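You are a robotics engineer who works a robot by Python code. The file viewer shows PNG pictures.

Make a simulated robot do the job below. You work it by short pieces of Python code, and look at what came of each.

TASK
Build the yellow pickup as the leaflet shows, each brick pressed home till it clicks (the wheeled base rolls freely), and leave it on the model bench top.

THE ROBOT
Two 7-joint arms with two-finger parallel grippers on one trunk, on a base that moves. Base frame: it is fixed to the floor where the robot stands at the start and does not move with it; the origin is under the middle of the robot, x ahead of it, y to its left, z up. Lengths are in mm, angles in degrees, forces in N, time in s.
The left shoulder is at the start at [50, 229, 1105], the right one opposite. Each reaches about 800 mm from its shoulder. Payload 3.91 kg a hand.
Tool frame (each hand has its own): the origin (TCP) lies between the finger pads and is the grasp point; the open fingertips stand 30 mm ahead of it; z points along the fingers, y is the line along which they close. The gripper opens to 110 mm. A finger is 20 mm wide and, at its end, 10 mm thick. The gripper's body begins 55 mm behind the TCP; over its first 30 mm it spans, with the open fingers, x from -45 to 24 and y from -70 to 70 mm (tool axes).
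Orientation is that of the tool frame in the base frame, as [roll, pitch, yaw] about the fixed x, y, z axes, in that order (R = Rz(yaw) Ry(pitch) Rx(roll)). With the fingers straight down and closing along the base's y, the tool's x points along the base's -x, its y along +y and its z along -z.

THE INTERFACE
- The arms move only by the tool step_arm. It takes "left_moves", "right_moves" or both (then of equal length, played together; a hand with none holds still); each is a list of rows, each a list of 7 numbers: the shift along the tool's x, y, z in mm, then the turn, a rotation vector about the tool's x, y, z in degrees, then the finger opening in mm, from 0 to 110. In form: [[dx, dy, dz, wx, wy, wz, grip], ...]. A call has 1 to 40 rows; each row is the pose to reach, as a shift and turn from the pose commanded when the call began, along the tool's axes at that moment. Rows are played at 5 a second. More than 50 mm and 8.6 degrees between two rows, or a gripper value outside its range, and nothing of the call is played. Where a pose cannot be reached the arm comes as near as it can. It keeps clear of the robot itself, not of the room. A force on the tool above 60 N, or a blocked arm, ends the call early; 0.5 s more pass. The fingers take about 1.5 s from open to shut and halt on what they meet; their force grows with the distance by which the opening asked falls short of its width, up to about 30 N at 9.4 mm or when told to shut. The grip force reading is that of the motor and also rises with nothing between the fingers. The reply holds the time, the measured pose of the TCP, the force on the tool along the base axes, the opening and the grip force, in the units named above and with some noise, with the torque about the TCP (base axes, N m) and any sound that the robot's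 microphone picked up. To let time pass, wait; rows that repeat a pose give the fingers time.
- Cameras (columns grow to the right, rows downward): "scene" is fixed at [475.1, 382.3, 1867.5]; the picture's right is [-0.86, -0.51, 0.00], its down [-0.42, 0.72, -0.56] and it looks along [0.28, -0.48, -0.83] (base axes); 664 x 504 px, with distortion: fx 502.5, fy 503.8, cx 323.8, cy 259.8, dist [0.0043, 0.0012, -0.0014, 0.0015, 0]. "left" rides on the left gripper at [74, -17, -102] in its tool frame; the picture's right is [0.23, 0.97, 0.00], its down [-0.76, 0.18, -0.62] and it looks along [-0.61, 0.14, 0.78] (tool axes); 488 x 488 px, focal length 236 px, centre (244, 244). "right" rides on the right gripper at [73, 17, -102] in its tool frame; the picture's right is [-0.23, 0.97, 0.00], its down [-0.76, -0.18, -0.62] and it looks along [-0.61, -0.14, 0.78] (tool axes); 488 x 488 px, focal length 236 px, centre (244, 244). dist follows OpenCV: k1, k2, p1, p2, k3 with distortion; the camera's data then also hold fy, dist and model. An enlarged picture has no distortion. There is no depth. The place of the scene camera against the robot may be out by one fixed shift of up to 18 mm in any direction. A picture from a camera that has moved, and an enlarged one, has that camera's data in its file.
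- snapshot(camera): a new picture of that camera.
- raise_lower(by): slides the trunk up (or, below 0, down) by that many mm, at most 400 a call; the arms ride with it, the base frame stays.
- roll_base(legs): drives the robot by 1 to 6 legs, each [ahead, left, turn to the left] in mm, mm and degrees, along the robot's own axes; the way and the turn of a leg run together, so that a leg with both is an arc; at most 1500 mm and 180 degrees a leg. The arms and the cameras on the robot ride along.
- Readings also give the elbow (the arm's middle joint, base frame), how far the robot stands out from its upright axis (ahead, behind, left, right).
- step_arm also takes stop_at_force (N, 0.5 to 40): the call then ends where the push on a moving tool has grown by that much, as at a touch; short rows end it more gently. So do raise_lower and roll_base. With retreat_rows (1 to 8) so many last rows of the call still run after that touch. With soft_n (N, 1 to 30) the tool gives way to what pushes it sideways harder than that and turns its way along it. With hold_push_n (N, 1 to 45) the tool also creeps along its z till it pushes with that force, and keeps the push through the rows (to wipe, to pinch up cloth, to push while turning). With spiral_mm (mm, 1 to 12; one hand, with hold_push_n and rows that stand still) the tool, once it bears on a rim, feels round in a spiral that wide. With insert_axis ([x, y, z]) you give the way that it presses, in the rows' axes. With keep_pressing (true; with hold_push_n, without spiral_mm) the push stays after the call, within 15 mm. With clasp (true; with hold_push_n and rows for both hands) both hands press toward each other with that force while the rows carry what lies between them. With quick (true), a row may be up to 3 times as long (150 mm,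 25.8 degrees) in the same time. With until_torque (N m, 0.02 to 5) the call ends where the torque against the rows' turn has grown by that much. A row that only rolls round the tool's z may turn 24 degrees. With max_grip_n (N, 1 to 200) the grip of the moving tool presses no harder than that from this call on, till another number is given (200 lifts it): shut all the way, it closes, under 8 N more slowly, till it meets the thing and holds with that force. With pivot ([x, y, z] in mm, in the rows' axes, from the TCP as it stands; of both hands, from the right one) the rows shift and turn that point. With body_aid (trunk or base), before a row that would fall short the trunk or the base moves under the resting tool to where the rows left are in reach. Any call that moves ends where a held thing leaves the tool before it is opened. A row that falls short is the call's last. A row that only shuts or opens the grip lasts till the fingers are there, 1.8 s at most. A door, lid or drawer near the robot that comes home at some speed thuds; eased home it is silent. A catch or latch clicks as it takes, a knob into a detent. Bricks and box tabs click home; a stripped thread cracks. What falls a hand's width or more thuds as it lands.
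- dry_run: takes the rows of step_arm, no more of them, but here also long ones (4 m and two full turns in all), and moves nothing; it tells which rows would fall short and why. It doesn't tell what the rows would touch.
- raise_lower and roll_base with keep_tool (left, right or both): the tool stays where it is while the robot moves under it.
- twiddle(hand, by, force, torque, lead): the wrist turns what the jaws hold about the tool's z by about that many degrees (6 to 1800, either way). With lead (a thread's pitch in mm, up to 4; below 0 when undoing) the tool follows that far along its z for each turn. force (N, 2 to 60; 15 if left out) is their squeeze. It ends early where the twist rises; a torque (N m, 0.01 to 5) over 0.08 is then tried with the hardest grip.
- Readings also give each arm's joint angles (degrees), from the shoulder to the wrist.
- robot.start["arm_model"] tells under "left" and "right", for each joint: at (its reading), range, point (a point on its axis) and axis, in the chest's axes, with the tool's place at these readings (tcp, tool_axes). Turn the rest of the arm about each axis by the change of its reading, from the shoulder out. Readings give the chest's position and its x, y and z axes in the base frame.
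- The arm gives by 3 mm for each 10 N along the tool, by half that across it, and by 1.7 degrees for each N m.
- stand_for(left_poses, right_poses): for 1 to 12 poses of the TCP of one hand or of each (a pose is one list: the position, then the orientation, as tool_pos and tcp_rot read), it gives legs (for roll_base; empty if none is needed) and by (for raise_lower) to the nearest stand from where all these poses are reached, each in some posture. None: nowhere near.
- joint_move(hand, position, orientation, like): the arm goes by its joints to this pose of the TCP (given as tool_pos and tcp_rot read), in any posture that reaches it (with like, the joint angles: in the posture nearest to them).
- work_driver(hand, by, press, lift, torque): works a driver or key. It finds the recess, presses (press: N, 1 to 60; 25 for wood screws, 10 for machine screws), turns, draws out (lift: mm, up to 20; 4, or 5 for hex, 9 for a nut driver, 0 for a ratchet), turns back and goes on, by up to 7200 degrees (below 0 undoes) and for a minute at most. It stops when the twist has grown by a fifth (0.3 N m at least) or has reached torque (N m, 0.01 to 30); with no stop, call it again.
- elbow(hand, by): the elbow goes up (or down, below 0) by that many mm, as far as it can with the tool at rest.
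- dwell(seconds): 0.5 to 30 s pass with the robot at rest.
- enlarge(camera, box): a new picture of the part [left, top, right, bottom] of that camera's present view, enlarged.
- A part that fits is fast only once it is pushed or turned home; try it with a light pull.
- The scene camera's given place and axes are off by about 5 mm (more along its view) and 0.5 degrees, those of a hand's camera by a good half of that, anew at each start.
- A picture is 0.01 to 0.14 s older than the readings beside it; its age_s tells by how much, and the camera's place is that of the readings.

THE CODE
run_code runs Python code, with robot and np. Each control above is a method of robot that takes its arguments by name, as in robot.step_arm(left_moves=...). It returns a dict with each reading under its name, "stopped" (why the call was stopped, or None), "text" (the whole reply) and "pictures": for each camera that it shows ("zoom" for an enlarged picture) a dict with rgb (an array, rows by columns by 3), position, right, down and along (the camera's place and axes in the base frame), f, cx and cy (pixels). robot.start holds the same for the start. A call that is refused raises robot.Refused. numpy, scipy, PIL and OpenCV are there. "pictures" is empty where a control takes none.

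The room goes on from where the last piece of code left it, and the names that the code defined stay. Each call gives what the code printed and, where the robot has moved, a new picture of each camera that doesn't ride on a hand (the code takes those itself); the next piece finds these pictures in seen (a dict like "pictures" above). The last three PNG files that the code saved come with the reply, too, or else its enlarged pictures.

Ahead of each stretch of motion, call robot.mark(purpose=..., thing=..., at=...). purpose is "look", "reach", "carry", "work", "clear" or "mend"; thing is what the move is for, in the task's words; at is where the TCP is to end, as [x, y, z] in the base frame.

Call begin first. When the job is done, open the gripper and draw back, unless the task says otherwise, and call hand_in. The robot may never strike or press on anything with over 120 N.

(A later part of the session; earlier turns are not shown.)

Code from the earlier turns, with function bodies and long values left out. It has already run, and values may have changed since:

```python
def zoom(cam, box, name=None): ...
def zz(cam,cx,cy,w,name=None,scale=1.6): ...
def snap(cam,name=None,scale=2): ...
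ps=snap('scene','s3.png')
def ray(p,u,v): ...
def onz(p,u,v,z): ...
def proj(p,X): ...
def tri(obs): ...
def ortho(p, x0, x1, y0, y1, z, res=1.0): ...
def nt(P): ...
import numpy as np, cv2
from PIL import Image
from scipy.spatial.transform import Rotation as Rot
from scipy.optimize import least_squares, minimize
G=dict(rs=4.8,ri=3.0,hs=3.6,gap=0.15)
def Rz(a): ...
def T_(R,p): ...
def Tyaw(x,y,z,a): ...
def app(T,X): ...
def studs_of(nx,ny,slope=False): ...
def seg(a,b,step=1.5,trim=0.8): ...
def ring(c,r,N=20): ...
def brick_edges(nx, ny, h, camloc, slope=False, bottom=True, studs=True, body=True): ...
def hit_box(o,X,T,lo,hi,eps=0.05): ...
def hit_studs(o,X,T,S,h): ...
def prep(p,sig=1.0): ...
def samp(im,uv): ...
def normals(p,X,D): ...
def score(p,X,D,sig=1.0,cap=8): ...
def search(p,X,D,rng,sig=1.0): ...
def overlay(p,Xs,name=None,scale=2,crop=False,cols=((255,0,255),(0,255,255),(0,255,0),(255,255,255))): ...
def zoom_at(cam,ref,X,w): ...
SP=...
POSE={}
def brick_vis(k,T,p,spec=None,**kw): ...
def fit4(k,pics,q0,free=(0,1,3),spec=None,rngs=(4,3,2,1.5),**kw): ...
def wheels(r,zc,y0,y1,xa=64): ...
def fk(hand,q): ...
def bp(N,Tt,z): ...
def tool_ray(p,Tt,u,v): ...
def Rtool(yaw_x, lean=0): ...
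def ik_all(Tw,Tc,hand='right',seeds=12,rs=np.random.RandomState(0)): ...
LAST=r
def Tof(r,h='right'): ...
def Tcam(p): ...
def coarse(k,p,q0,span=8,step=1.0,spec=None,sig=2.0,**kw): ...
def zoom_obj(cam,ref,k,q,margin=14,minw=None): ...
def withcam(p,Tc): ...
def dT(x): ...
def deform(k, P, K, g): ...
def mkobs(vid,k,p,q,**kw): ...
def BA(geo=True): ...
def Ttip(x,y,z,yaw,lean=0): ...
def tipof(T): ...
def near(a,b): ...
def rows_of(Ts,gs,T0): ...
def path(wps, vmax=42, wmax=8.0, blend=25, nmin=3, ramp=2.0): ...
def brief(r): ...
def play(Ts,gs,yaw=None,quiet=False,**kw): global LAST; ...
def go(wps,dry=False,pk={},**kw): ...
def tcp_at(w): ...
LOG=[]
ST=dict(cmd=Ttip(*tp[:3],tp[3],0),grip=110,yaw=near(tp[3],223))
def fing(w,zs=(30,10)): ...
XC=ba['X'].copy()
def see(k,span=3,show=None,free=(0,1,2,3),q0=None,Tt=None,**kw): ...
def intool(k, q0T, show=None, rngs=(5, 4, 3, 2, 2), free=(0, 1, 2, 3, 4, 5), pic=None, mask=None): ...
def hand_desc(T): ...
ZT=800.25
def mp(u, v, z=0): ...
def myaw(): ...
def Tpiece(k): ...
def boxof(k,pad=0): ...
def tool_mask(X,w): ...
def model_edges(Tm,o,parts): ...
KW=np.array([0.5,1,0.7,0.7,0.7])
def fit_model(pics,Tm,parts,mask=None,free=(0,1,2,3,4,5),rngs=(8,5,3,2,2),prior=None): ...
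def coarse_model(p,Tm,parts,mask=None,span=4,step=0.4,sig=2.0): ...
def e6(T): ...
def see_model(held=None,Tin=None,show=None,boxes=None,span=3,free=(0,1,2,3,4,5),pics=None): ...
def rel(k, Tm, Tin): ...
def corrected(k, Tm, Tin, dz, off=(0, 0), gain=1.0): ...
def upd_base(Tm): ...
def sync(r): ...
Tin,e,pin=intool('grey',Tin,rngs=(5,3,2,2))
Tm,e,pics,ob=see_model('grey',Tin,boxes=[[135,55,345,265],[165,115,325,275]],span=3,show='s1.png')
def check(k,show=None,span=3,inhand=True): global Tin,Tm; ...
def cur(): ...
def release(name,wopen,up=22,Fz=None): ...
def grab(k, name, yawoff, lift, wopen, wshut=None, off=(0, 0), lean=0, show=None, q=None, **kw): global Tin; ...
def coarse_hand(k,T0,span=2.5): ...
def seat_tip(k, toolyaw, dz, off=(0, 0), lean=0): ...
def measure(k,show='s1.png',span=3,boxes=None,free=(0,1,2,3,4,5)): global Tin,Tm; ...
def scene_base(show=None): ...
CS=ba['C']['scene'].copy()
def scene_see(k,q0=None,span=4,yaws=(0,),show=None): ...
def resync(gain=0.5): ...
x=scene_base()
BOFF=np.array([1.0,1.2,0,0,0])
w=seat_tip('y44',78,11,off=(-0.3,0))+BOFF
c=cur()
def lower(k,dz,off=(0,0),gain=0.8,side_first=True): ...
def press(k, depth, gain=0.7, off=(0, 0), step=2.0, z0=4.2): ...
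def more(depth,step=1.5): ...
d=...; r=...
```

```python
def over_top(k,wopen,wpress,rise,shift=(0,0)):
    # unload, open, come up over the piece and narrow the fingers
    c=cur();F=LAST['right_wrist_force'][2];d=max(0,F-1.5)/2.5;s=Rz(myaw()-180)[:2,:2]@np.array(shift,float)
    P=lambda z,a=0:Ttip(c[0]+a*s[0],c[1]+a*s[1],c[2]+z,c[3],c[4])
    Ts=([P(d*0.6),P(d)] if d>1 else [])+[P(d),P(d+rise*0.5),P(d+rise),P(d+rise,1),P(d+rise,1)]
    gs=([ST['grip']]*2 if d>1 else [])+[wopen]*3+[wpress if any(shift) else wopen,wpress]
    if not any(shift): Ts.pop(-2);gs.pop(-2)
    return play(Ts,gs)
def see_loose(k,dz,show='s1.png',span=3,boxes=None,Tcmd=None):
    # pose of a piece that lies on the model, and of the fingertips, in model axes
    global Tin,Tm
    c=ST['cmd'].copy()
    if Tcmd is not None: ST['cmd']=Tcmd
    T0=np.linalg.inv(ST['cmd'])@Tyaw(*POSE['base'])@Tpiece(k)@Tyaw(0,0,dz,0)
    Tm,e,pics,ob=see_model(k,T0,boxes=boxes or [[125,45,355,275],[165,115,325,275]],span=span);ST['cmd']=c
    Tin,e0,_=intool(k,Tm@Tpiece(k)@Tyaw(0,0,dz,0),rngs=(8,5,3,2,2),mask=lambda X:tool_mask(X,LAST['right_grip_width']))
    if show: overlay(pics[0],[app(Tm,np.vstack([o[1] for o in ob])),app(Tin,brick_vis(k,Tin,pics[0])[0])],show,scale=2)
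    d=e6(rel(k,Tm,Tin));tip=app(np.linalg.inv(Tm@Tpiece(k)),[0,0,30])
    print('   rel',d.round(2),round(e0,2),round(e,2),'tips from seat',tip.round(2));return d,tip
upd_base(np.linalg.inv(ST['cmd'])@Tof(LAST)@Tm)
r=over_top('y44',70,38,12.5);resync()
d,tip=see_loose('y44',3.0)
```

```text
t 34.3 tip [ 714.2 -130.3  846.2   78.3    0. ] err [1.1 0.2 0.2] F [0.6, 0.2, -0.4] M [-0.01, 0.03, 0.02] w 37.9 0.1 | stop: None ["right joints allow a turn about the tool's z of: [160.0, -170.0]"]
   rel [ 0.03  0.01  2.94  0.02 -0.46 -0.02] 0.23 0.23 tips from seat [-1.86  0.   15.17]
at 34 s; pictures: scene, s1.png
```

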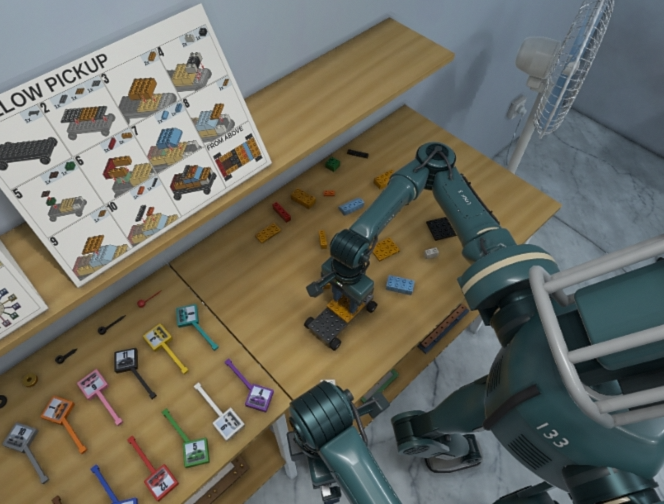

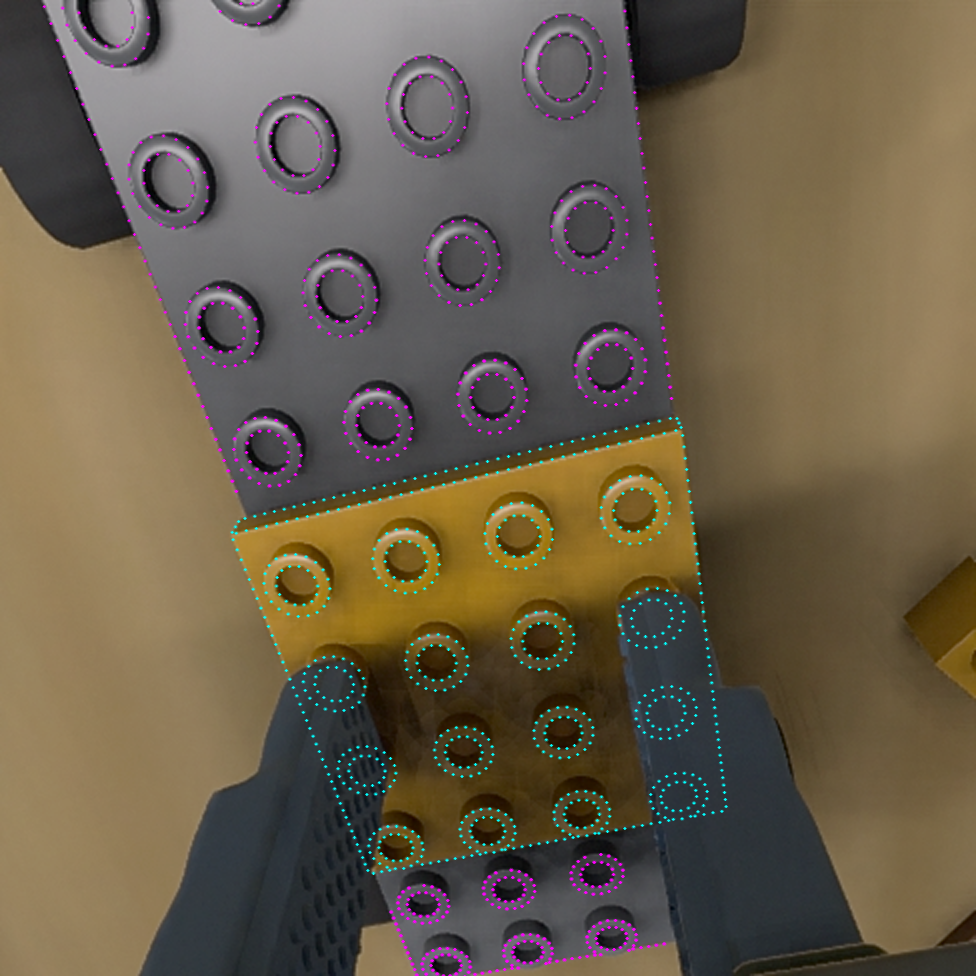

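```python
def push_top(k,d,tip,depth,aim=(0,0),step=2.5):
    c=cur();s=Rz(myaw()-180)[:2,:2]@(np.array(aim)-tip[:2]);z=c[2]-(tip[2]-(d[2]+SP[k][2]+G['hs']))
    Ts=[Ttip(c[0]+s[0],c[1]+s[1],min(c[2],z+1.5),c[3],c[4])]+[Ttip(c[0]+s[0],c[1]+s[1],z-x,c[3],c[4]) for x in np.r_[0,np.linspace(1.5,depth,int(np.ceil((depth-1.5)/step))+1)]]
    return play(Ts,[ST['grip']]*len(Ts))
r=push_top('y44',d,tip,20)
d,tip=see_loose('y44',0.0 if 'click' in r['text'] else 2.0,Tcmd=Tof(r))
```

```text
t 36.8 tip [ 714.16 -132.29  842.2    78.2    -0.5 ] err [ 0.6 -0.3 18.3] F [-3.6, 1.3, 42.3] M [-0.16, 0.3, -0.03] w 37.9 0.1 | stop: None ["right joints allow a turn about the tool's z of: [160.0, -170.0]"]
   rel [ 0.01  0.03  0.21  0.12  0.06 -0.07] 0.23 0.23 tips from seat [-0.2  -0.52 10.84]
at 37 s; pictures: scene, s1.png
```

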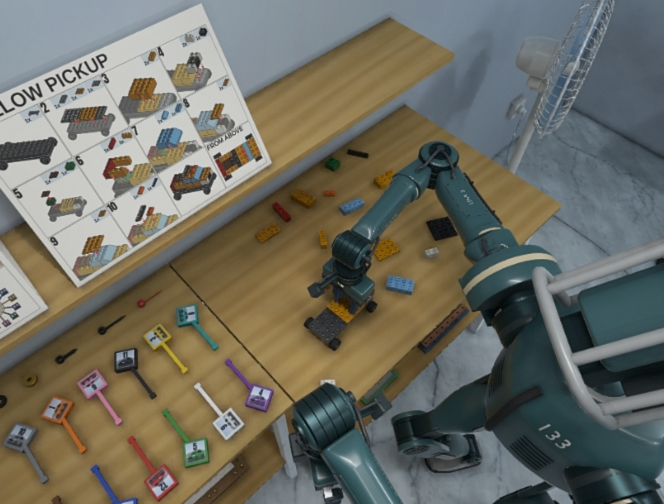

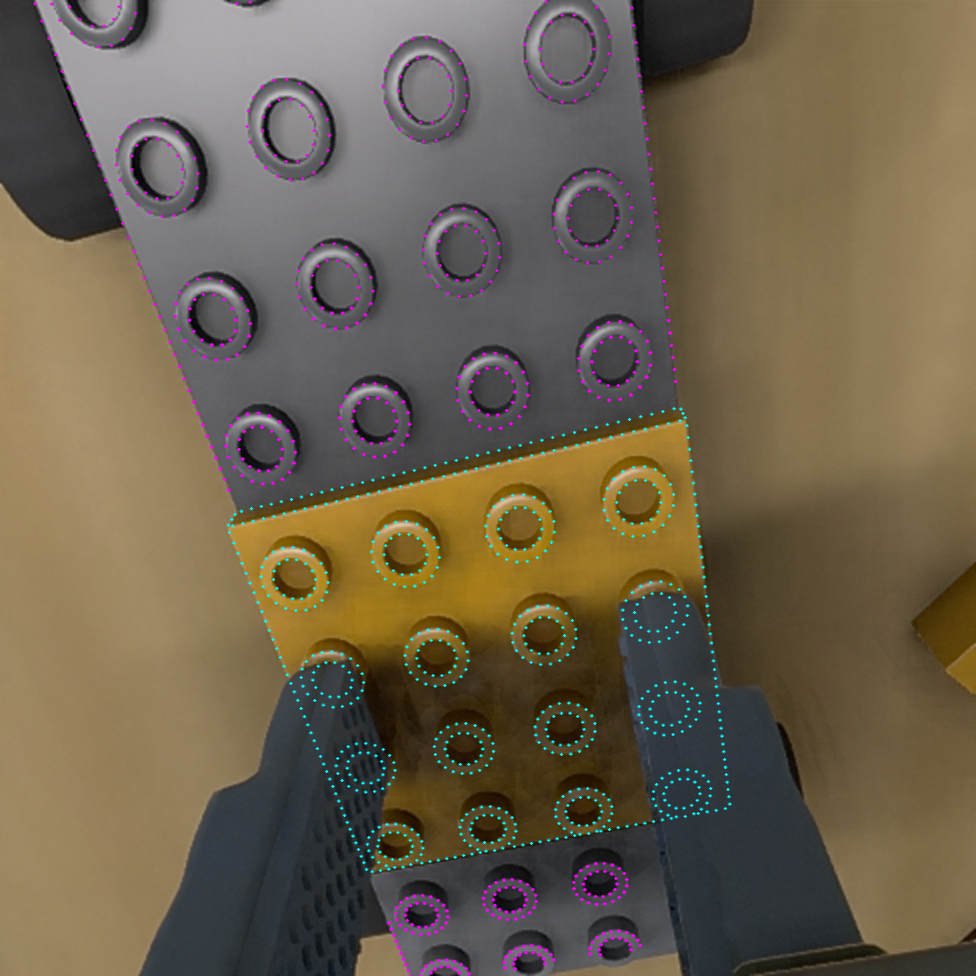

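```python
r=more(3)
d,tip=see_loose('y44',0.0,Tcmd=Tof(r))
```

```text
t 37.5 tip [ 714.22 -131.82  842.1    78.2    -0.6 ] err [ 0.7  0.1 21.2] F [-2.6, 0.6, 49.2] M [-0.26, 0.42, 0.0] w 37.9 0.0 | stop: None ["right joints allow a turn about the tool's z of: [160.0, -170.0]"]
   rel [ 0.02  0.03  0.17  0.07  0.02 -0.07] 0.22 0.23 tips from seat [-0.2  -0.52 10.81]
at 38 s; pictures: scene, s1.png
```

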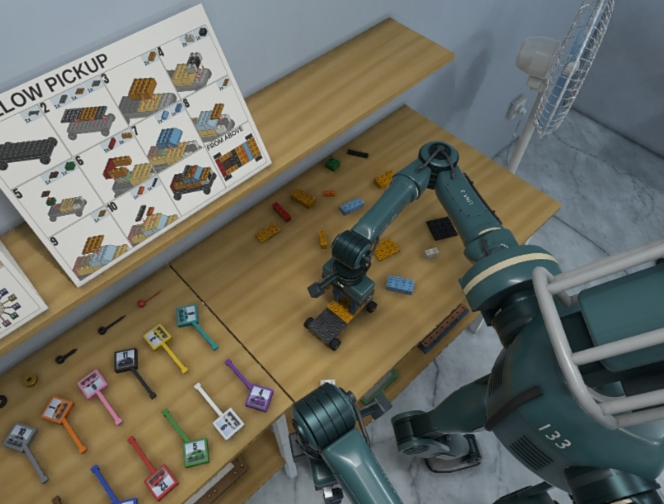

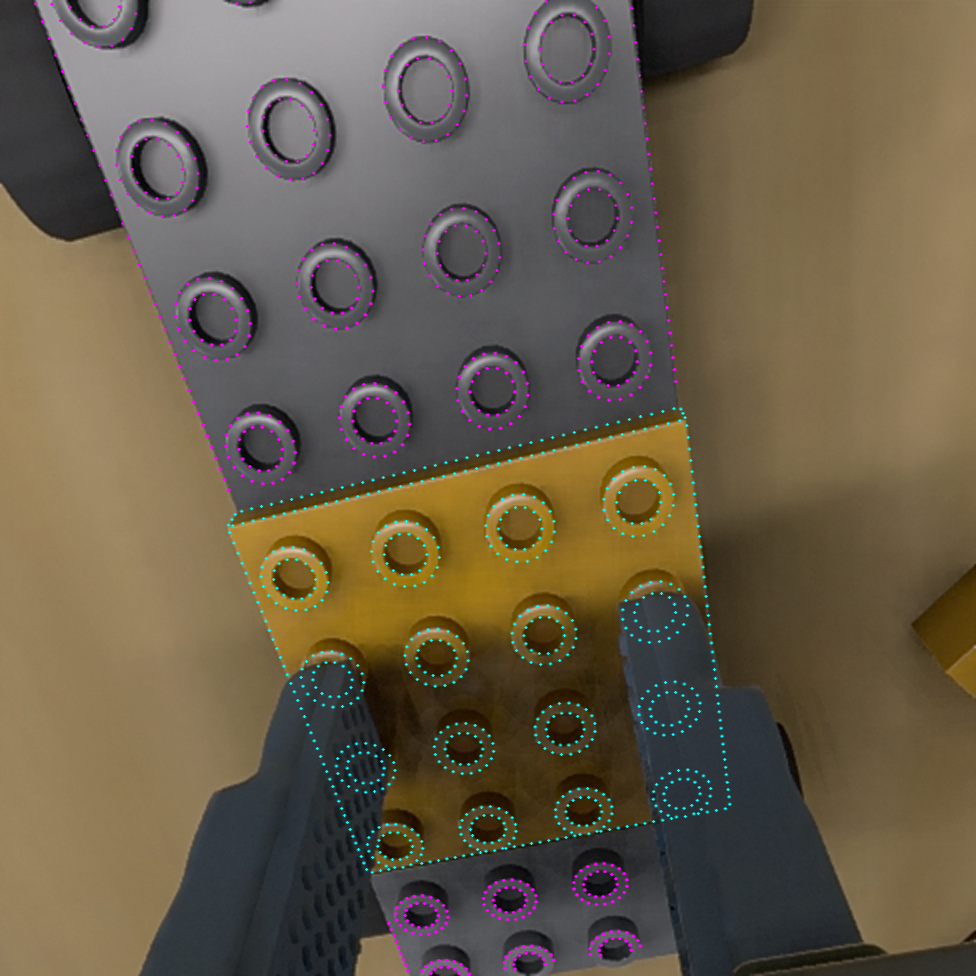

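```python
_zoom0=zoom
def zoom(cam, box, name=None):
    r=robot.enlarge(camera=cam, box=box)
    if 'heard' in r['text']: print('   (picture)',r['text'])
    return r['pictures']['zoom']
print(LOG[-2][1]['text'][-400:])
c=cur()
robot.mark(purpose='clear',thing='yellow 4x4 plate',at=tcp_at([c[0],c[1],c[2]+42,c[3],0]))
r=play([Ttip(c[0],c[1],c[2]+z,c[3],0) for z in (8,19,30,42)],[38,38,50,70]);resync()
PARTS=['base','grey','y44']
def heights(show='s1.png',boxes=None,span=3,parts=None):
    Tm,e,pics,ob=see_model(boxes=boxes or [[125,45,355,275],[165,115,325,275]],span=span,show=show);w=LAST['right_grip_width']
    P,D,K,ID=model_edges(Tm,XC[:3,3],PARTS);m0=tool_mask(app(Tm,P),w)
    for k in parts or PARTS:
        m=m0&(ID==k);ob=[]
        for p in pics:
            uv,N,wt=search(p,app(Tm,P[m]),D[m]@Tm[:3,:3].T,3) if m.sum()>10 else (None,None,np.zeros(1))
            if (wt>0).sum()>10: ob.append((p,uv,N,wt*KW[K[m]]))
        if not ob: continue
        f=lambda x:np.concatenate([wt*((proj(p,app(Tm,P[m]+[0,0,x[0]]))-uv)*N).sum(1) for p,uv,N,wt in ob])
        s=least_squares(f,[0.],loss='cauchy',f_scale=0.5);print('   ',k,'dz',s.x.round(2),'n',int(m.sum()))
    return Tm
Tm=heights()
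p=zoom_at('scene',withcam(ps,CS),mp(7,0,0),70);Image.fromarray((255*(p['rgb']/255.)**0.6).astype(np.uint8)).resize((1328,1008),Image.LANCZOS).save('s2.png')
```

```text
7.2, 88.9, -56.9, 129.6, -90.6, 90.1, 5.8]
right_elbow: [662.8, -430.5, 1056.7]
right joints allow a turn about the tool's z of: [160.0, -170.0]
trunk travel left (down, up): [-281.0, 222.0]
robot x, y, heading: [236.0, -91.8, 43.5]
stands out: [498.0, 295.0, 332.0, 599.0]
chest position: [235.5, -89.9, 1061.7]
chest axes: [[0.725, 0.6888, 0.0025], [-0.6888, 0.725, -0.003], [-0.0039, 0.0005, 1.0]]
t 38.7 tip [ 713.   -132.02  863.7    78.3     0.  ] err [-0.4  0.2  0.8] F [0.0, 0.4, 0.1] M [0.01, 0.02, 0.0] w 70.0 0.0 | stop: None ["right joints allow a turn about the tool's z of: [160.0, -170.0]", 'heard: click']
    base dz [-0.01] n 670
    grey dz [-0.04] n 380
    y44 dz [0.02] n 712
at 39 s; pictures: scene, s1.png, s2.png
```

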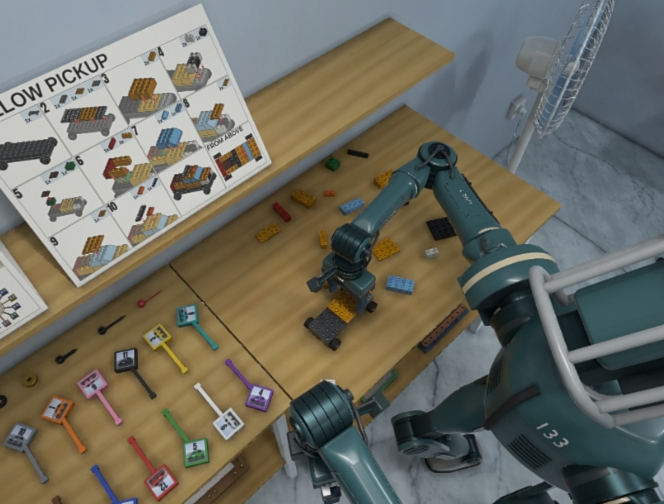

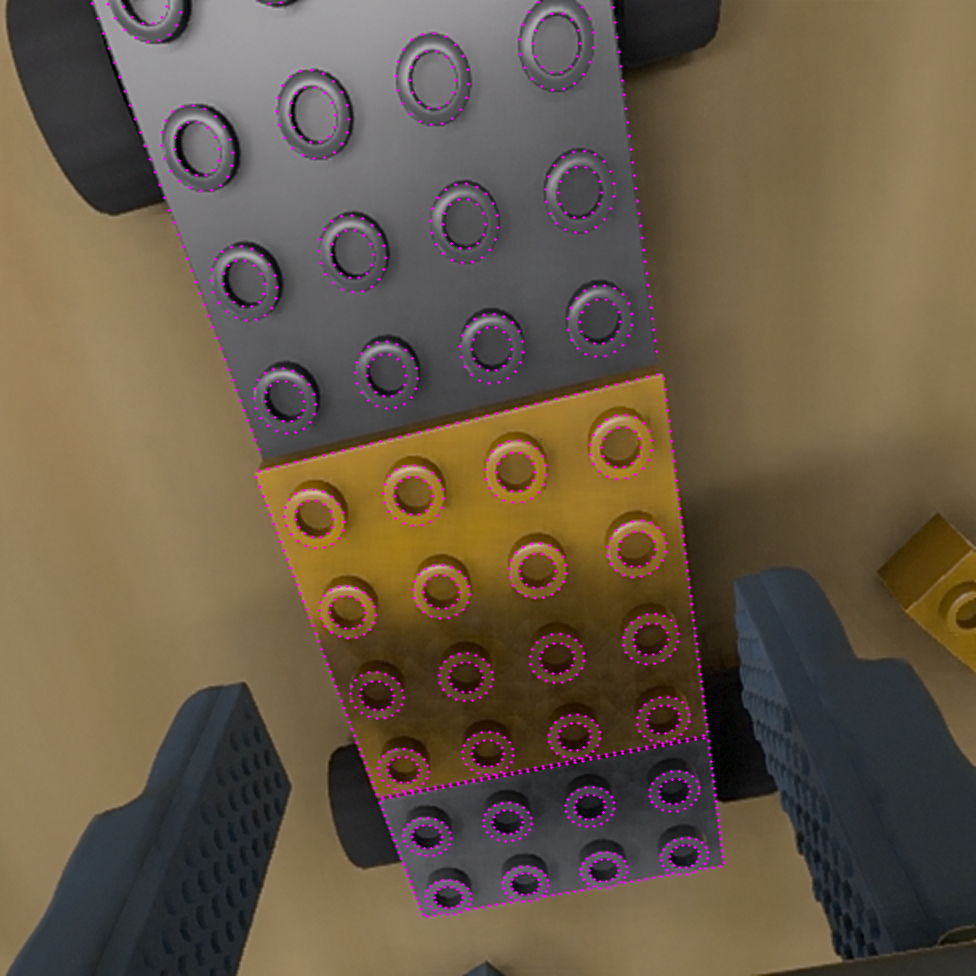

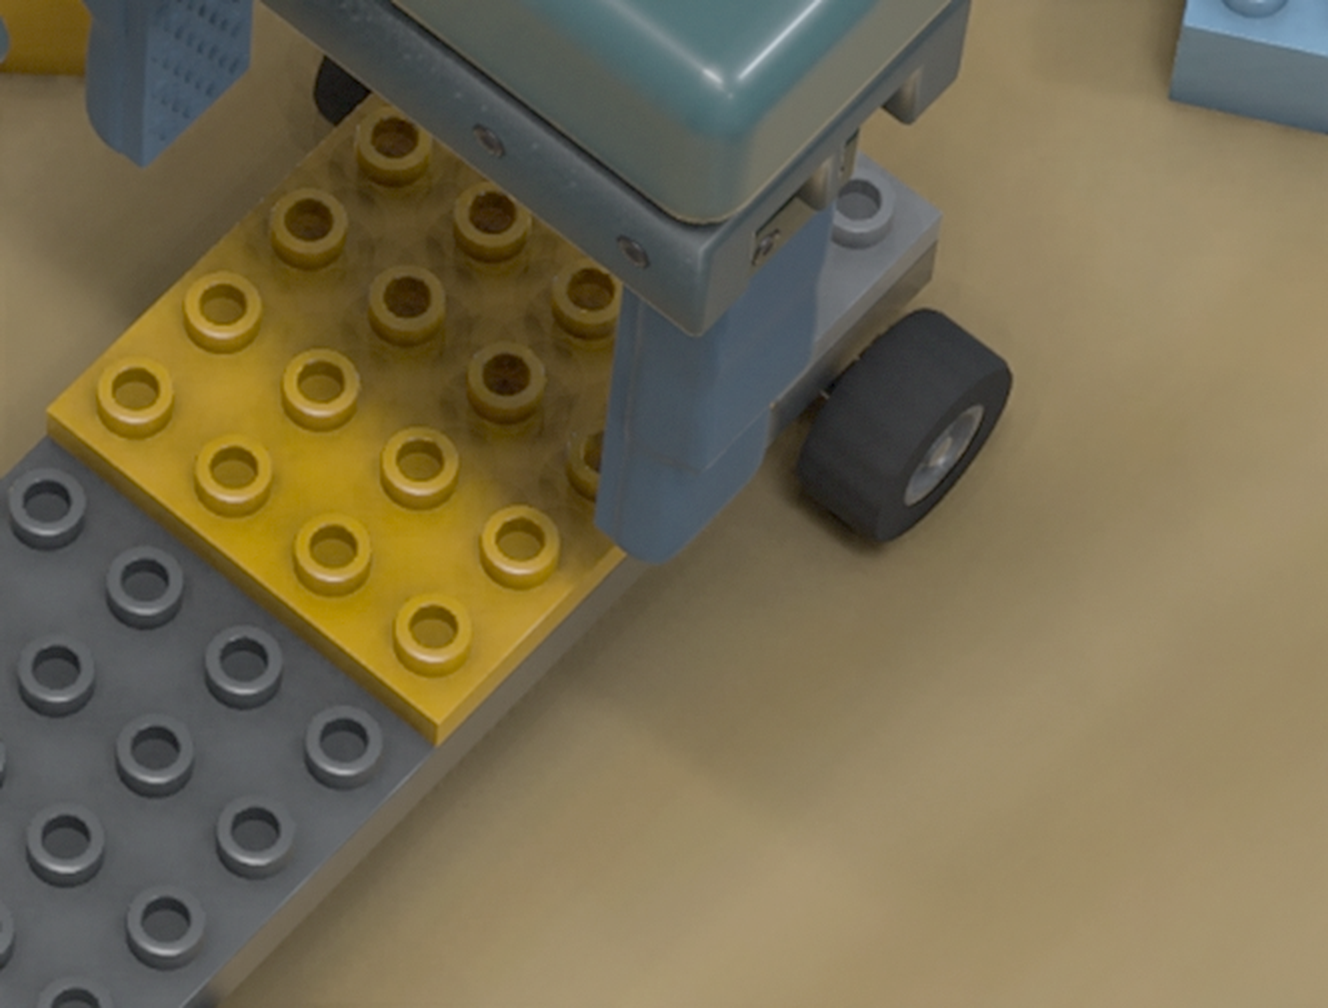

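```python
for k in ('blk44','y24a','y24b','red','orange','y24p'):
    q,e,s=scene_see(k);print(k,(q-POSE[k]).round(1),round(e,2),round(s,1))
g=POSE['blk44'];yw=near(g[3]+180,50);print(nt(g[:3]),yw)
wp=[[*bp(790,-100,866),62,0,76],[g[0],g[1],ZT+34,yw,0,78]]
go(wp,dry=True)
robot.mark(purpose='reach',thing='black 4x4 plate',at=tcp_at([g[0],g[1],ZT+1,yw,0]))
r=go(wp,pk=dict(blend=120));resync()
q,p=see('blk44',show='s1.png',span=5)
```

```text
blk44 [ 0.1 -0.   0.  -0. ] 0.24 6.5
y24a [ 0.1 -0.   0.   0. ] 0.19 6.7
y24b [-0.1 -0.   0.  -0.1] 0.21 5.8
red [ 0. -0.  0.  0.] 0.19 6.6
orange [-0.  -0.   0.   0.2] 0.23 7.1
y24p [ 0. -0.  0. -0.] 0.17 7.1
(725.7, -295.1, 800.2) 46.591589950396155
12 right hand would fall short: row 9, 10, 11, 12 (row 9: joint 2 at its end (1 is at the shoulder); short by 5.0 mm and 0.0 degrees; another posture of the arm reaches the last pose; with body_aid the robot looks for a place from which the rows are in reach)
t 41.4 tip [ 661.66 -416.92  846.2    52.7    -0.2 ] err [46.2 67.7 12. ] F [-0.2, 0.3, 0.2] M [0.01, -0.01, 0.0] w 77.2 0.0 | stop: None ['right hand out of reach, approached as far as the arm can: row 9 (row 9: joint 2 at its end (1 is at the shoulder); short by 7.0 mm and 0.0 degrees)', "right joints allow a turn about the tool's z of: [200.0, -140.0]"]
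   rows 12 q [83.4, 146.6, -87.6, 128.5, -86.4, 85.4, -27.4] elbow (514.5, -399.0, 1087.4)
  see blk44 [ 612.65 -486.68  798.32 -134.93] moved [-2.74 -1.96 -1.92 -1.52] e 0.52
at 41 s; pictures: scene, s1.png
```

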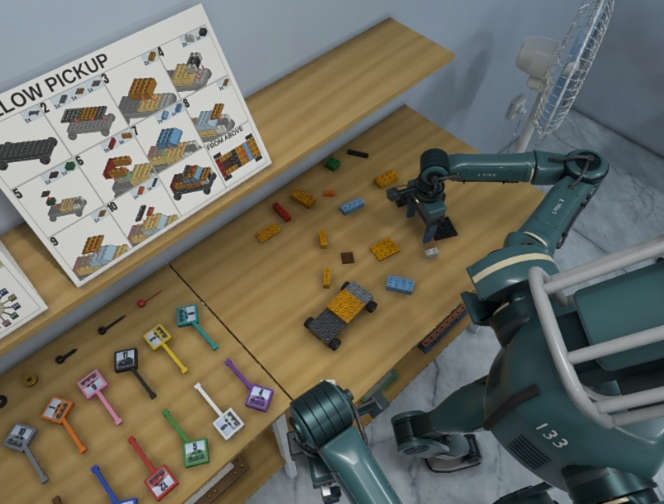

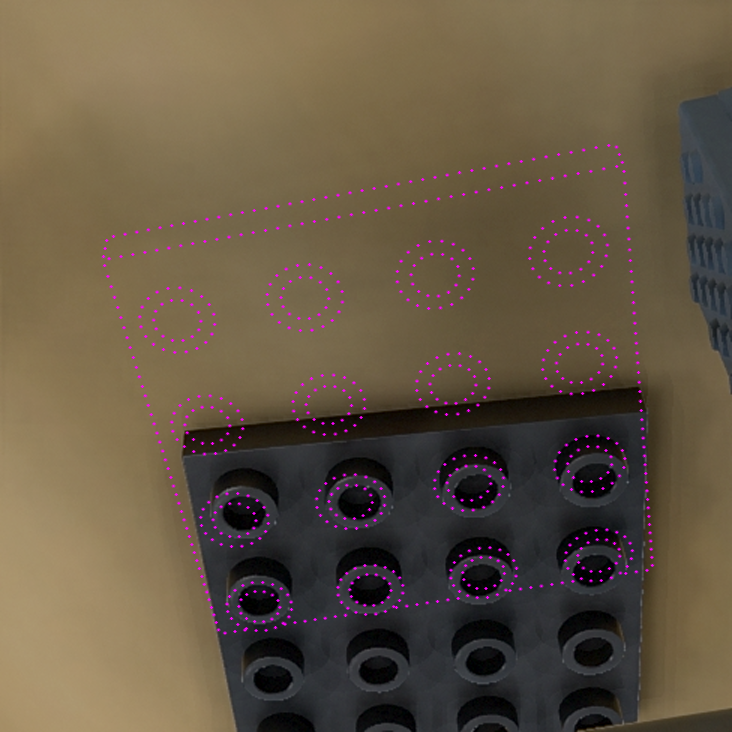

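```python
tp=tipof(Tof(LAST));ST['cmd']=Ttip(*tp[:4],0);ST['yaw']=near(tp[3],50)
def reachable(wps,**pk):
    Ts,gs,yaw=path(wps,**pk);tx=robot.dry_run(right_moves=rows_of(Ts,gs,ST['cmd']))['text']
    ok='every row is in reach' in tx
    if not ok: print('DRY',tx)
    return ok
g=POSE['blk44'];yw=near(g[3]+180,50)
# offline: shoulder angles for the near pieces against trunk height and elbow place
def posture_scan(P,yaw,zs,lean=0):
    Tc=T_(Rz(43.5),[238.6,-91.8,zs]);o=ik_all(Ttip(*P,yaw,lean),Tc,seeds=6);return [(q.round(0).tolist(),nt(e)) for q,e in o]
q0=np.array(LAST['right_joint angles'])
def follow(q0,Tws,zs,W=np.ones(7)):
    q=q0.copy();out=[]
    for Tw,z in zip(Tws,zs):
        Tt=np.linalg.inv(T_(Rz(43.5),[238.6,-91.8,z]))@Tw;qq=q.copy()
        def f(q):
            T,_=fk('right',q);return np.r_[T[:3,3]-Tt[:3,3],200*Rot.from_matrix(T[:3,:3]@Tt[:3,:3].T).as_rotvec(),0.02*W*(q-qq)]
        q=least_squares(f,q,max_nfev=30).x;out.append(q)
    return np.array(out)
for dz in (80,120,160,200):
    A=ST['cmd'];B=Ttip(g[0],g[1],ZT,yw)
    Tws=[A]*6+[Ttip(*(tipof(A)[:3]*(1-a)+a*tipof(B)[:3]),yw) for a in np.linspace(0.2,1,5)]
    Q=follow(q0,Tws,list(1061+np.linspace(0,dz,6))+[1061+dz]*5);print(dz,Q[5].round(0),Q[-1].round(0))
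```

```text
80 [  86.  144. -105.  127.  -98.   74.  -25.] [  88.  153. -115.  120. -102.   66.  -35.]
120 [  89.  141. -114.  124. -104.   69.  -24.] [  90.  150. -123.  116. -105.   61.  -33.]
160 [  92.  139. -123.  121. -109.   64.  -23.] [  93.  147. -130.  111. -109.   55.  -32.]
200 [  96.  137. -131.  116. -113.   60.  -22.] [  97.  144. -138.  106. -112.   51.  -31.]
at 41 s; pictures: none, as the robot has not moved
```

```python
def ik_elbow(Tw,zs,ez,q0,base=(238.6,-91.8,43.5)):
    Tc=T_(Rz(base[2]),[base[0],base[1],zs]);Tt=np.linalg.inv(Tc)@Tw
    def f(q):
        T,P=fk('right',q);return np.r_[T[:3,3]-Tt[:3,3],200*Rot.from_matrix(T[:3,:3]@Tt[:3,:3].T).as_rotvec(),0.05*(P[3][2]+zs-ez),0.001*(q-q0)]
    s=least_squares(f,q0,max_nfev=60);return s.x,app(Tc,fk('right',s.x)[1][3]),np.linalg.norm(s.fun[:6])
for k,yaw,z in (('blk44',46.5,ZT),('whB',46.4,ZT+6),('blue',106,ZT+5)):
    for zs in (1061,1140,1200):
        q=q0.copy()
        for de in (25,100,170,230):
            q,e,err=ik_elbow(Ttip(*POSE[k][:2],z,yaw),zs,zs+de,q);print(k,zs,de,q.round(0),nt(e),round(err,1))
```

```text
blk44 1061 25 [ 84. 158. -99. 124. -92.  77. -37.] (452.9, -403.4, 1086.0) 0.0
blk44 1061 100 [  68.  155. -101.  124.  -84.   62.  -38.] (477.0, -388.9, 1161.0) 0.0
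blk44 1061 170 [  49.  151. -103.  124.  -72.   44.  -42.] (518.7, -351.5, 1231.0) 0.0
blk44 1061 230 [  20.  146. -102.  124.  -34.   23.  -71.] (598.1, -265.4, 1290.9) 0.0
blk44 1140 25 [  83.  152. -115.  120.  -99.   62.  -34.] (485.7, -404.3, 1165.0) 0.0
blk44 1140 100 [  63.  143. -116.  120.  -90.   43.  -32.] (539.8, -382.2, 1240.0) 0.0
blk44 1140 170 [  25.  131. -109.  120.  -54.   13.  -52.] (644.8, -293.9, 1309.9) 0.0
blk44 1140 230 [  11.  129. -104.  120.   -0.    8. -101.] (677.2, -256.4, 1314.6) 0.1
blk44 1200 25 [  81.  143. -128.  114. -103.   48.  -29.] (531.8, -399.6, 1225.0) 0.0
blk44 1200 100 [  51.  127. -124.  114.  -90.   21.  -24.] (628.4, -347.2, 1300.0) 0.0
blk44 1200 170 [  17.  118. -109.  114.   -8.    2.  -94.] (699.6, -276.2, 1319.4) 0.1
blk44 1200 230 [  17.  118. -109.  114.    0.    2. -102.] (700.6, -274.9, 1319.5) 0.3
whB 1061 25 [ 84. 155. -99. 141. -95.  79. -17.] (471.0, -404.4, 1086.0) 0.0
whB 1061 100 [ 67. 152. -97. 141. -91.  63. -16.] (491.6, -388.6, 1161.0) 0.0
whB 1061 170 [ 49. 151. -95. 141. -85.  47. -17.] (523.1, -350.8, 1231.0) 0.0
whB 1061 230 [ 27. 150. -92. 141. -73.  27. -23.] (569.1, -282.5, 1291.0) 0.0
whB 1140 25 [  82.  147. -117.  136. -109.   64.  -11.] (508.6, -402.9, 1165.0) 0.0
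whB 1140 100 [  61.  139. -113.  136. -106.   46.   -4.] (562.7, -376.3, 1240.0) 0.0
whB 1140 170 [  27.  132. -100.  136. -109.   20.   10.] (643.1, -295.3, 1310.0) 0.0
whB 1140 230 [  -3.  131.  -86.  136. -178.    5.   88.] (696.3, -211.8, 1327.0) 0.1
whB 1200 25 [  80.  137. -130.  129. -118.   50.   -3.] (561.4, -392.8, 1225.0) 0.0
whB 1200 100 [  44.  122. -116.  129. -124.   26.   20.] (657.2, -327.7, 1300.0) 0.0
whB 1200 170 [  -5.  117.  -85.  129. -180.   12.   89.] (729.0, -228.6, 1323.9) 0.1
whB 1200 230 [  -5.  117.  -85.  129. -180.   12.   90.] (729.1, -228.2, 1324.1) 0.3
blue 1061 25 [ 81. 125. -95. 148. -98.  79. -40.] (623.3, -368.0, 1086.0) 0.0
blue 1061 100 [ 55. 126. -79. 148. -94.  63. -38.] (634.6, -343.5, 1161.0) 0.0
blue 1061 170 [ 30. 131. -65. 148. -91.  47. -37.] (643.2, -295.2, 1231.0) 0.0
blue 1061 230 [  7. 141. -56. 148. -85.  27. -38.] (647.7, -215.8, 1291.0) 0.0
blue 1140 25 [  75.  117. -112.  142. -115.   64.  -33.] (660.3, -344.7, 1165.0) 0.0
blue 1140 100 [  31.  115.  -79.  142. -115.   46.  -23.] (698.2, -289.2, 1240.0) 0.0
blue 1140 170 [ -17.  129.  -48.  142. -130.   21.    5.] (728.1, -164.4, 1310.0) 0.0
blue 1140 230 [ -34.  141.  -43.  142. -180.   13.   62.] (728.2, -76.1, 1322.5) 0.1
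blue 1200 25 [  62.  106. -114.  135. -126.   51.  -22.] (707.0, -302.7, 1225.0) 0.0
blue 1200 100 [ -30.  116.  -40.  135. -143.   27.   14.] (761.2, -172.5, 1299.9) 0.0
blue 1200 170 [ -50.  132.  -32.  135. -180.   20.   62.] (765.6, -73.1, 1314.2) 0.2
blue 1200 230 [ -50.  132.  -32.  135. -180.   20.   62.] (765.5, -73.0, 1314.4) 0.4
at 41 s; pictures: none, as the robot has not moved
```

```python
def Tchest(r): return T_(np.array(r['chest axes']).T,r['chest position'])
cp=np.mean([l[1]['chest position'] for l in LOG if abs(l[1]['right_wrist_force'][2])<3],0);print(cp,nt(cp))
dW=bp(263,21,0)[:2]-cp[:2];dR=Rz(-43.5)[:2,:2]@dW;th=np.radians(-13)
V=np.array([[np.sin(th),-(1-np.cos(th))],[1-np.cos(th),np.sin(th)]])/th
al=np.linalg.solve(V,dR);print(al)
robot.mark(purpose='reach',thing='black 4x4 plate',at=tcp_at([g[0],g[1],ZT+1,yw,0]))
r=robot.roll_base(legs=[[float(al[0]),float(al[1]),-13]]);LAST=r;print(r['text'])
tp=tipof(Tof(LAST));ST['cmd']=Ttip(*tp[:4],0);ST['yaw']=near(tp[3],50);print(nt(tp[:3]),nt(np.array(r['chest position'])))
q,p=see('blk44',show='s1.png',span=6)
```

```text
[ 238.3125  -91.825  1060.7625] (254.4, -22.1, 1060.8)
[39.7258944  19.08742442]
time_s: 42.7
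left_tool_pos: [651.3, 179.5, 1080.4]
left_tcp_rot: [180.0, 0.1, -150.0]
left_wrist_force: [-0.3, 0.0, 0.6]
left_moment: [0.0, 0.0, -0.03]
left_grip_width: 109.9
left_grip_force: 0.1
left_joint angles: [113.0, 10.3, -83.0, 74.6, -70.4, 106.1, -111.5]
left_elbow: [414.7, 343.6, 1183.0]
right_tool_pos: [592.7, -469.4, 874.8]
right_tcp_rot: [-180.0, -0.1, 39.1]
right_wrist_force: [-0.8, -0.1, 0.0]
right_moment: [0.01, 0.01, 0.0]
right_grip_width: 77.2
right_grip_force: 0.0
right_joint angles: [83.3, 146.6, -87.6, 128.5, -86.3, 85.4, -27.3]
right_elbow: [294.2, -508.5, 1085.5]
trunk travel left (down, up): [-278.0, 225.0]
robot x, y, heading: [258.9, -51.3, 29.8]
stands out: [500.0, 295.0, 328.0, 587.0]
chest position: [258.6, -51.7, 1057.9]
chest axes: [[0.8673, 0.4978, 0.0002], [-0.4978, 0.8673, 0.0], [-0.0001, -0.0001, 1.0]]
(699.7, -286.6, 844.8) (262.8, 22.0, 1057.9)
  see blk44 [ 616.95 -483.16  799.2  -133.38] moved [ 1.56  1.56 -1.04  0.03] e 0.38
at 43 s; pictures: scene, s1.png
```

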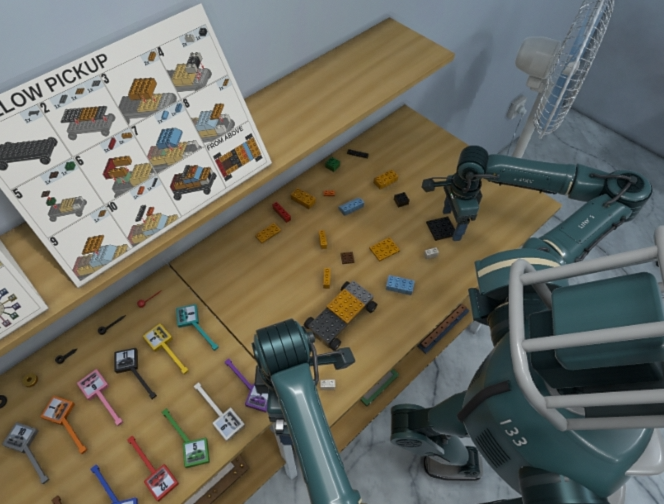

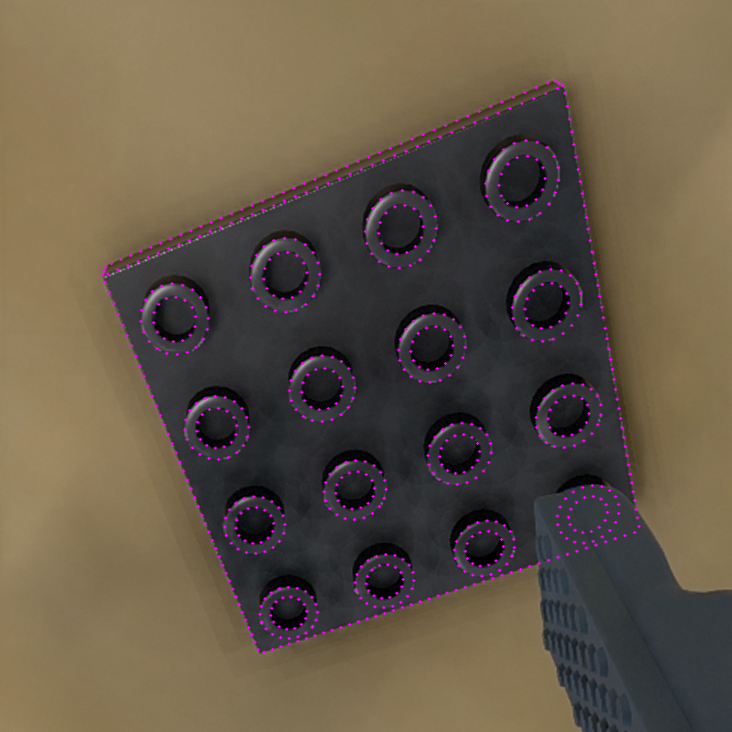

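```python
yw=near(q[3]+180,45);POSE['blk44']=q
wp=[[q[0],q[1],ZT+19,yw,0,77]]
assert reachable(wp+[[q[0],q[1],ZT,yw,0,77]])
r=go(wp,pk=dict(vmax=20));resync(0.7)
r=grab('blk44','black 4x4 plate',180,0.4,77)
x=scene_base();POSE['base'][[0,1,3]]=x[[0,1,5]]
BOFF=np.array([0.5,1.2,0,0,0])
w=seat_tip('blk44',78,11,off=(-0.4,0))+BOFF;c=cur();print(w)
wp=[[c[0],c[1],ZT+34,c[3],0,50],[*bp(775,-110,862),58,0,50],[w[0],w[1],w[2]+18,w[3],0,50],[*w,50]]
if 58<r['right_grip_width']<66 and reachable(wp,blend=60):
    robot.mark(purpose='carry',thing='black 4x4 plate',at=tcp_at(w))
    r=go(wp,pk=dict(blend=60));resync()
    d=measure('blk44',boxes=[[135,105,355,325],[165,135,325,295]])
```

```text
t 43.8 tip [ 618.72 -481.13  819.9    46.3     0.  ] err [1.9 2.  0.6] F [0.4, 0.1, 0.0] M [0.0, -0.01, 0.03] w 77.2 0.1 | stop: None ["right joints allow a turn about the tool's z of: [200.0, -130.0]"]
   rows 4 q [83.6, 140.9, -92.6, 122.5, -89.1, 81.8, -35.1] elbow (457.8, -413.6, 1082.3)
  see blk44 [ 616.78 -482.26  800.25 -133.27] moved [-0.17  0.89  1.05  0.11] e 0.39
t 45.5 tip [ 618.5  -484.43  800.1    46.8    -0.1 ] err [ 1.7 -2.2 -0.5] F [0.3, 0.1, 0.4] M [-0.02, 0.01, 0.01] w 62.8 30.2 | stop: None ["right joints allow a turn about the tool's z of: [210.0, -130.0]"]
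   gripped [  0.9   -0.06  -0.2    0.03   0.04 179.82] 0.34
   scene base [ 716.3  -118.68 -101.76] was [ 718.28 -115.31 -101.78] 0.14
[726.42047228 -70.95834654 843.47281266  78.42152066   0.        ]
t 48.7 tip [726.15 -71.51 843.2   78.1    0.  ] err [-0.3 -0.5 -0.3] F [0.5, 0.2, -0.9] M [-0.02, 0.0, 0.02] w 62.8 29.9 | stop: None ["right joints allow a turn about the tool's z of: [160.0, -180.0]"]
   rows 14 q [82.7, 60.9, -80.1, 118.8, -91.6, 94.8, 9.1] elbow (766.6, -165.0, 1039.6)
   in hand [  0.94  -0.04  -0.15   0.1    0.17 179.82] 0.34 | rel [ 2.05 -0.77 10.82 -0.1   0.14 -0.26] 0.18 | model [ 718.2 -115.5  825.4    0.2    0.  -101.5]
at 49 s; pictures: scene, hand.png, s1.png
```

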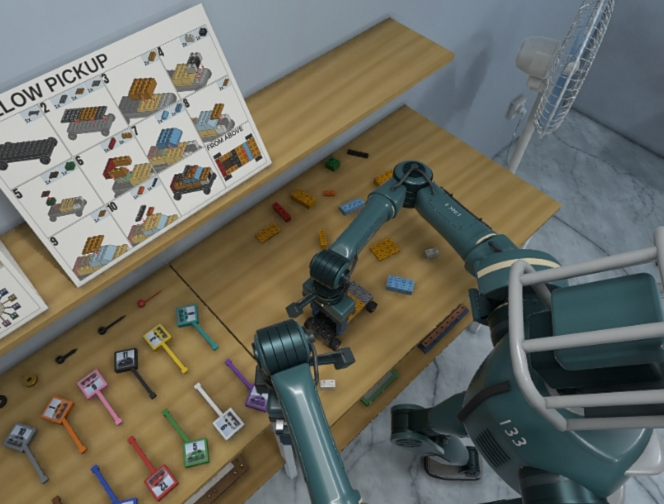

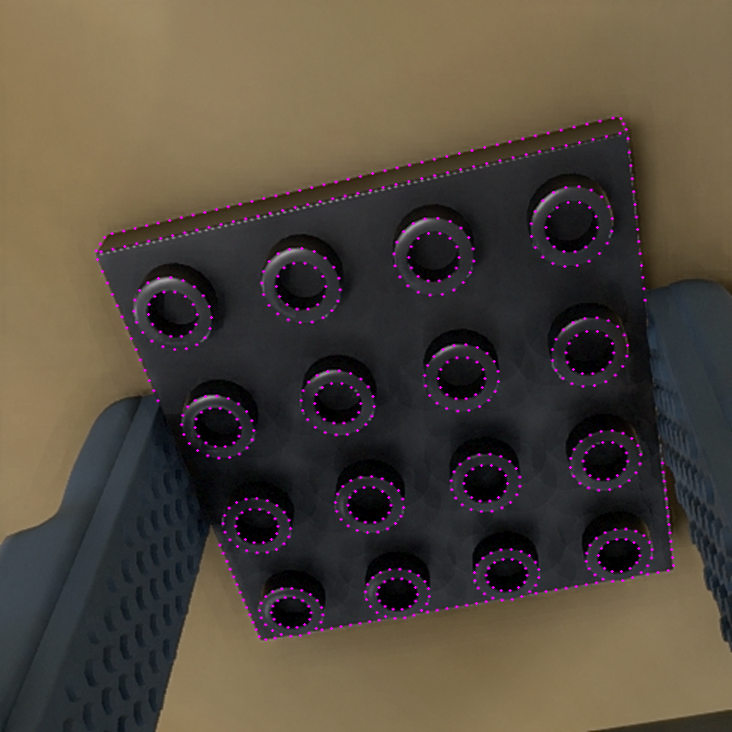

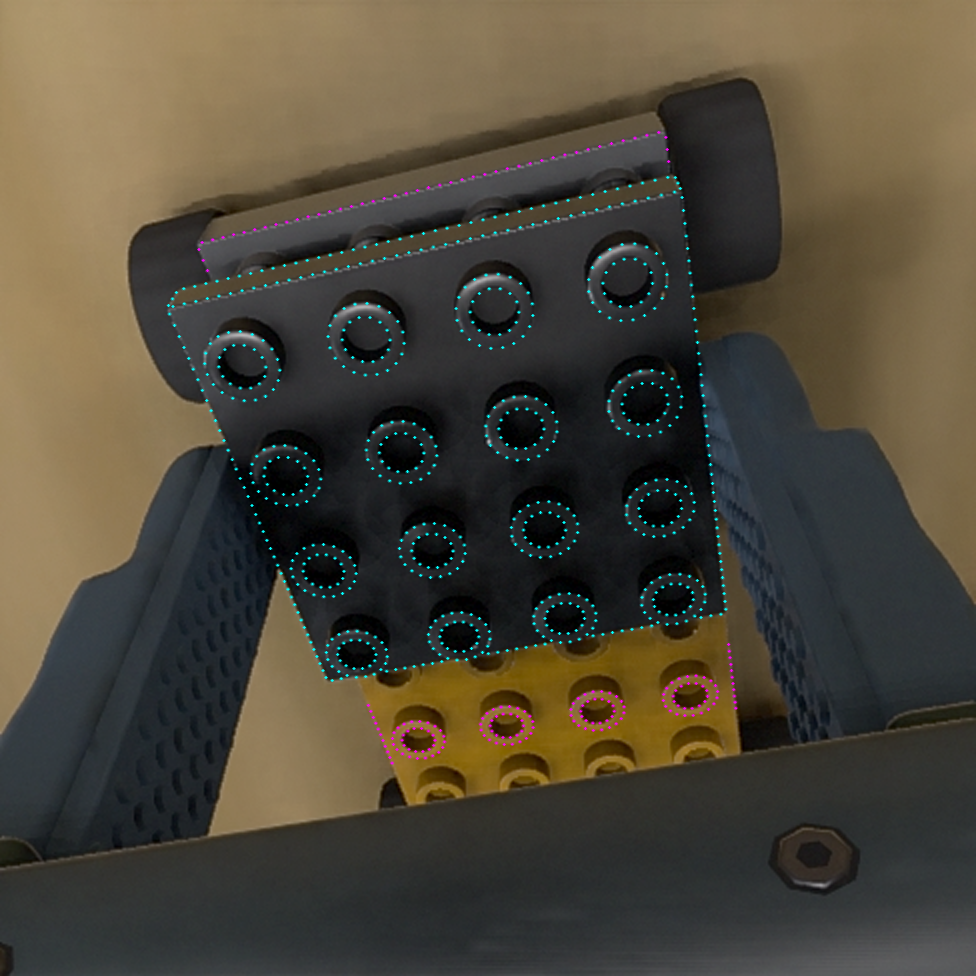

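```python
BOFF=np.array([1.3,2.8,0,0,0]);BX=[[135,105,355,325],[165,135,325,295]]
def check(k,show=None,span=3,boxes=None):
    global Tin,Tm
    Tin,e0,pin=intool(k,Tin,rngs=(5,3,2,2),mask=lambda X:tool_mask(X,LAST['right_grip_width']+2))
    c=ST['cmd'].copy();ST['cmd']=Tof(LAST)
    Tm,e,pics,ob=see_model(k,Tin,boxes=boxes or [[135,55,345,265],[165,115,325,275]],span=span,show=show);ST['cmd']=c
    d=e6(rel(k,Tm,Tin));print('   in hand',hand_desc(Tin),'rel',d.round(2),round(e,2));return d
upd_base(Tm)
robot.mark(purpose='work',thing='black 4x4 plate',at=tcp_at(seat_tip('blk44',78,0)))
r=lower('blk44',5.2,off=(-0.5,0),gain=0.9);d=measure('blk44',boxes=BX)
if max(abs(d[0]),abs(d[1]))<1.3 and 4.3<d[2]<6.2:
    r=press('blk44',10,gain=0.9,off=(-0.1,0));d=check('blk44','s1.png',boxes=BX)
    if max(abs(d[0]),abs(d[1]))<0.35 and d[2]<3.8:
        upd_base(np.linalg.inv(ST['cmd'])@Tof(LAST)@Tm)
        r=over_top('blk44',70,38,13.5);resync()
        d,tip=see_loose('blk44',3.3,boxes=BX)
```

```text
t 49.6 tip [727.56 -72.06 838.    78.8   -0.1 ] err [ 0.1 -3.   0.3] F [-0.2, 0.2, -0.5] M [0.0, -0.02, 0.01] w 62.8 29.9 | stop: None ["right joints allow a turn about the tool's z of: [160.0, -180.0]"]
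   in hand [  0.91  -0.04  -0.18   0.07   0.15 179.83] 0.37 | rel [ 1.06  0.29  6.59 -0.25  0.03  0.23] 0.18 | model [ 717.9 -114.1  823.9    0.3    0.1 -101.7]
at 50 s; pictures: scene, s1.png
```

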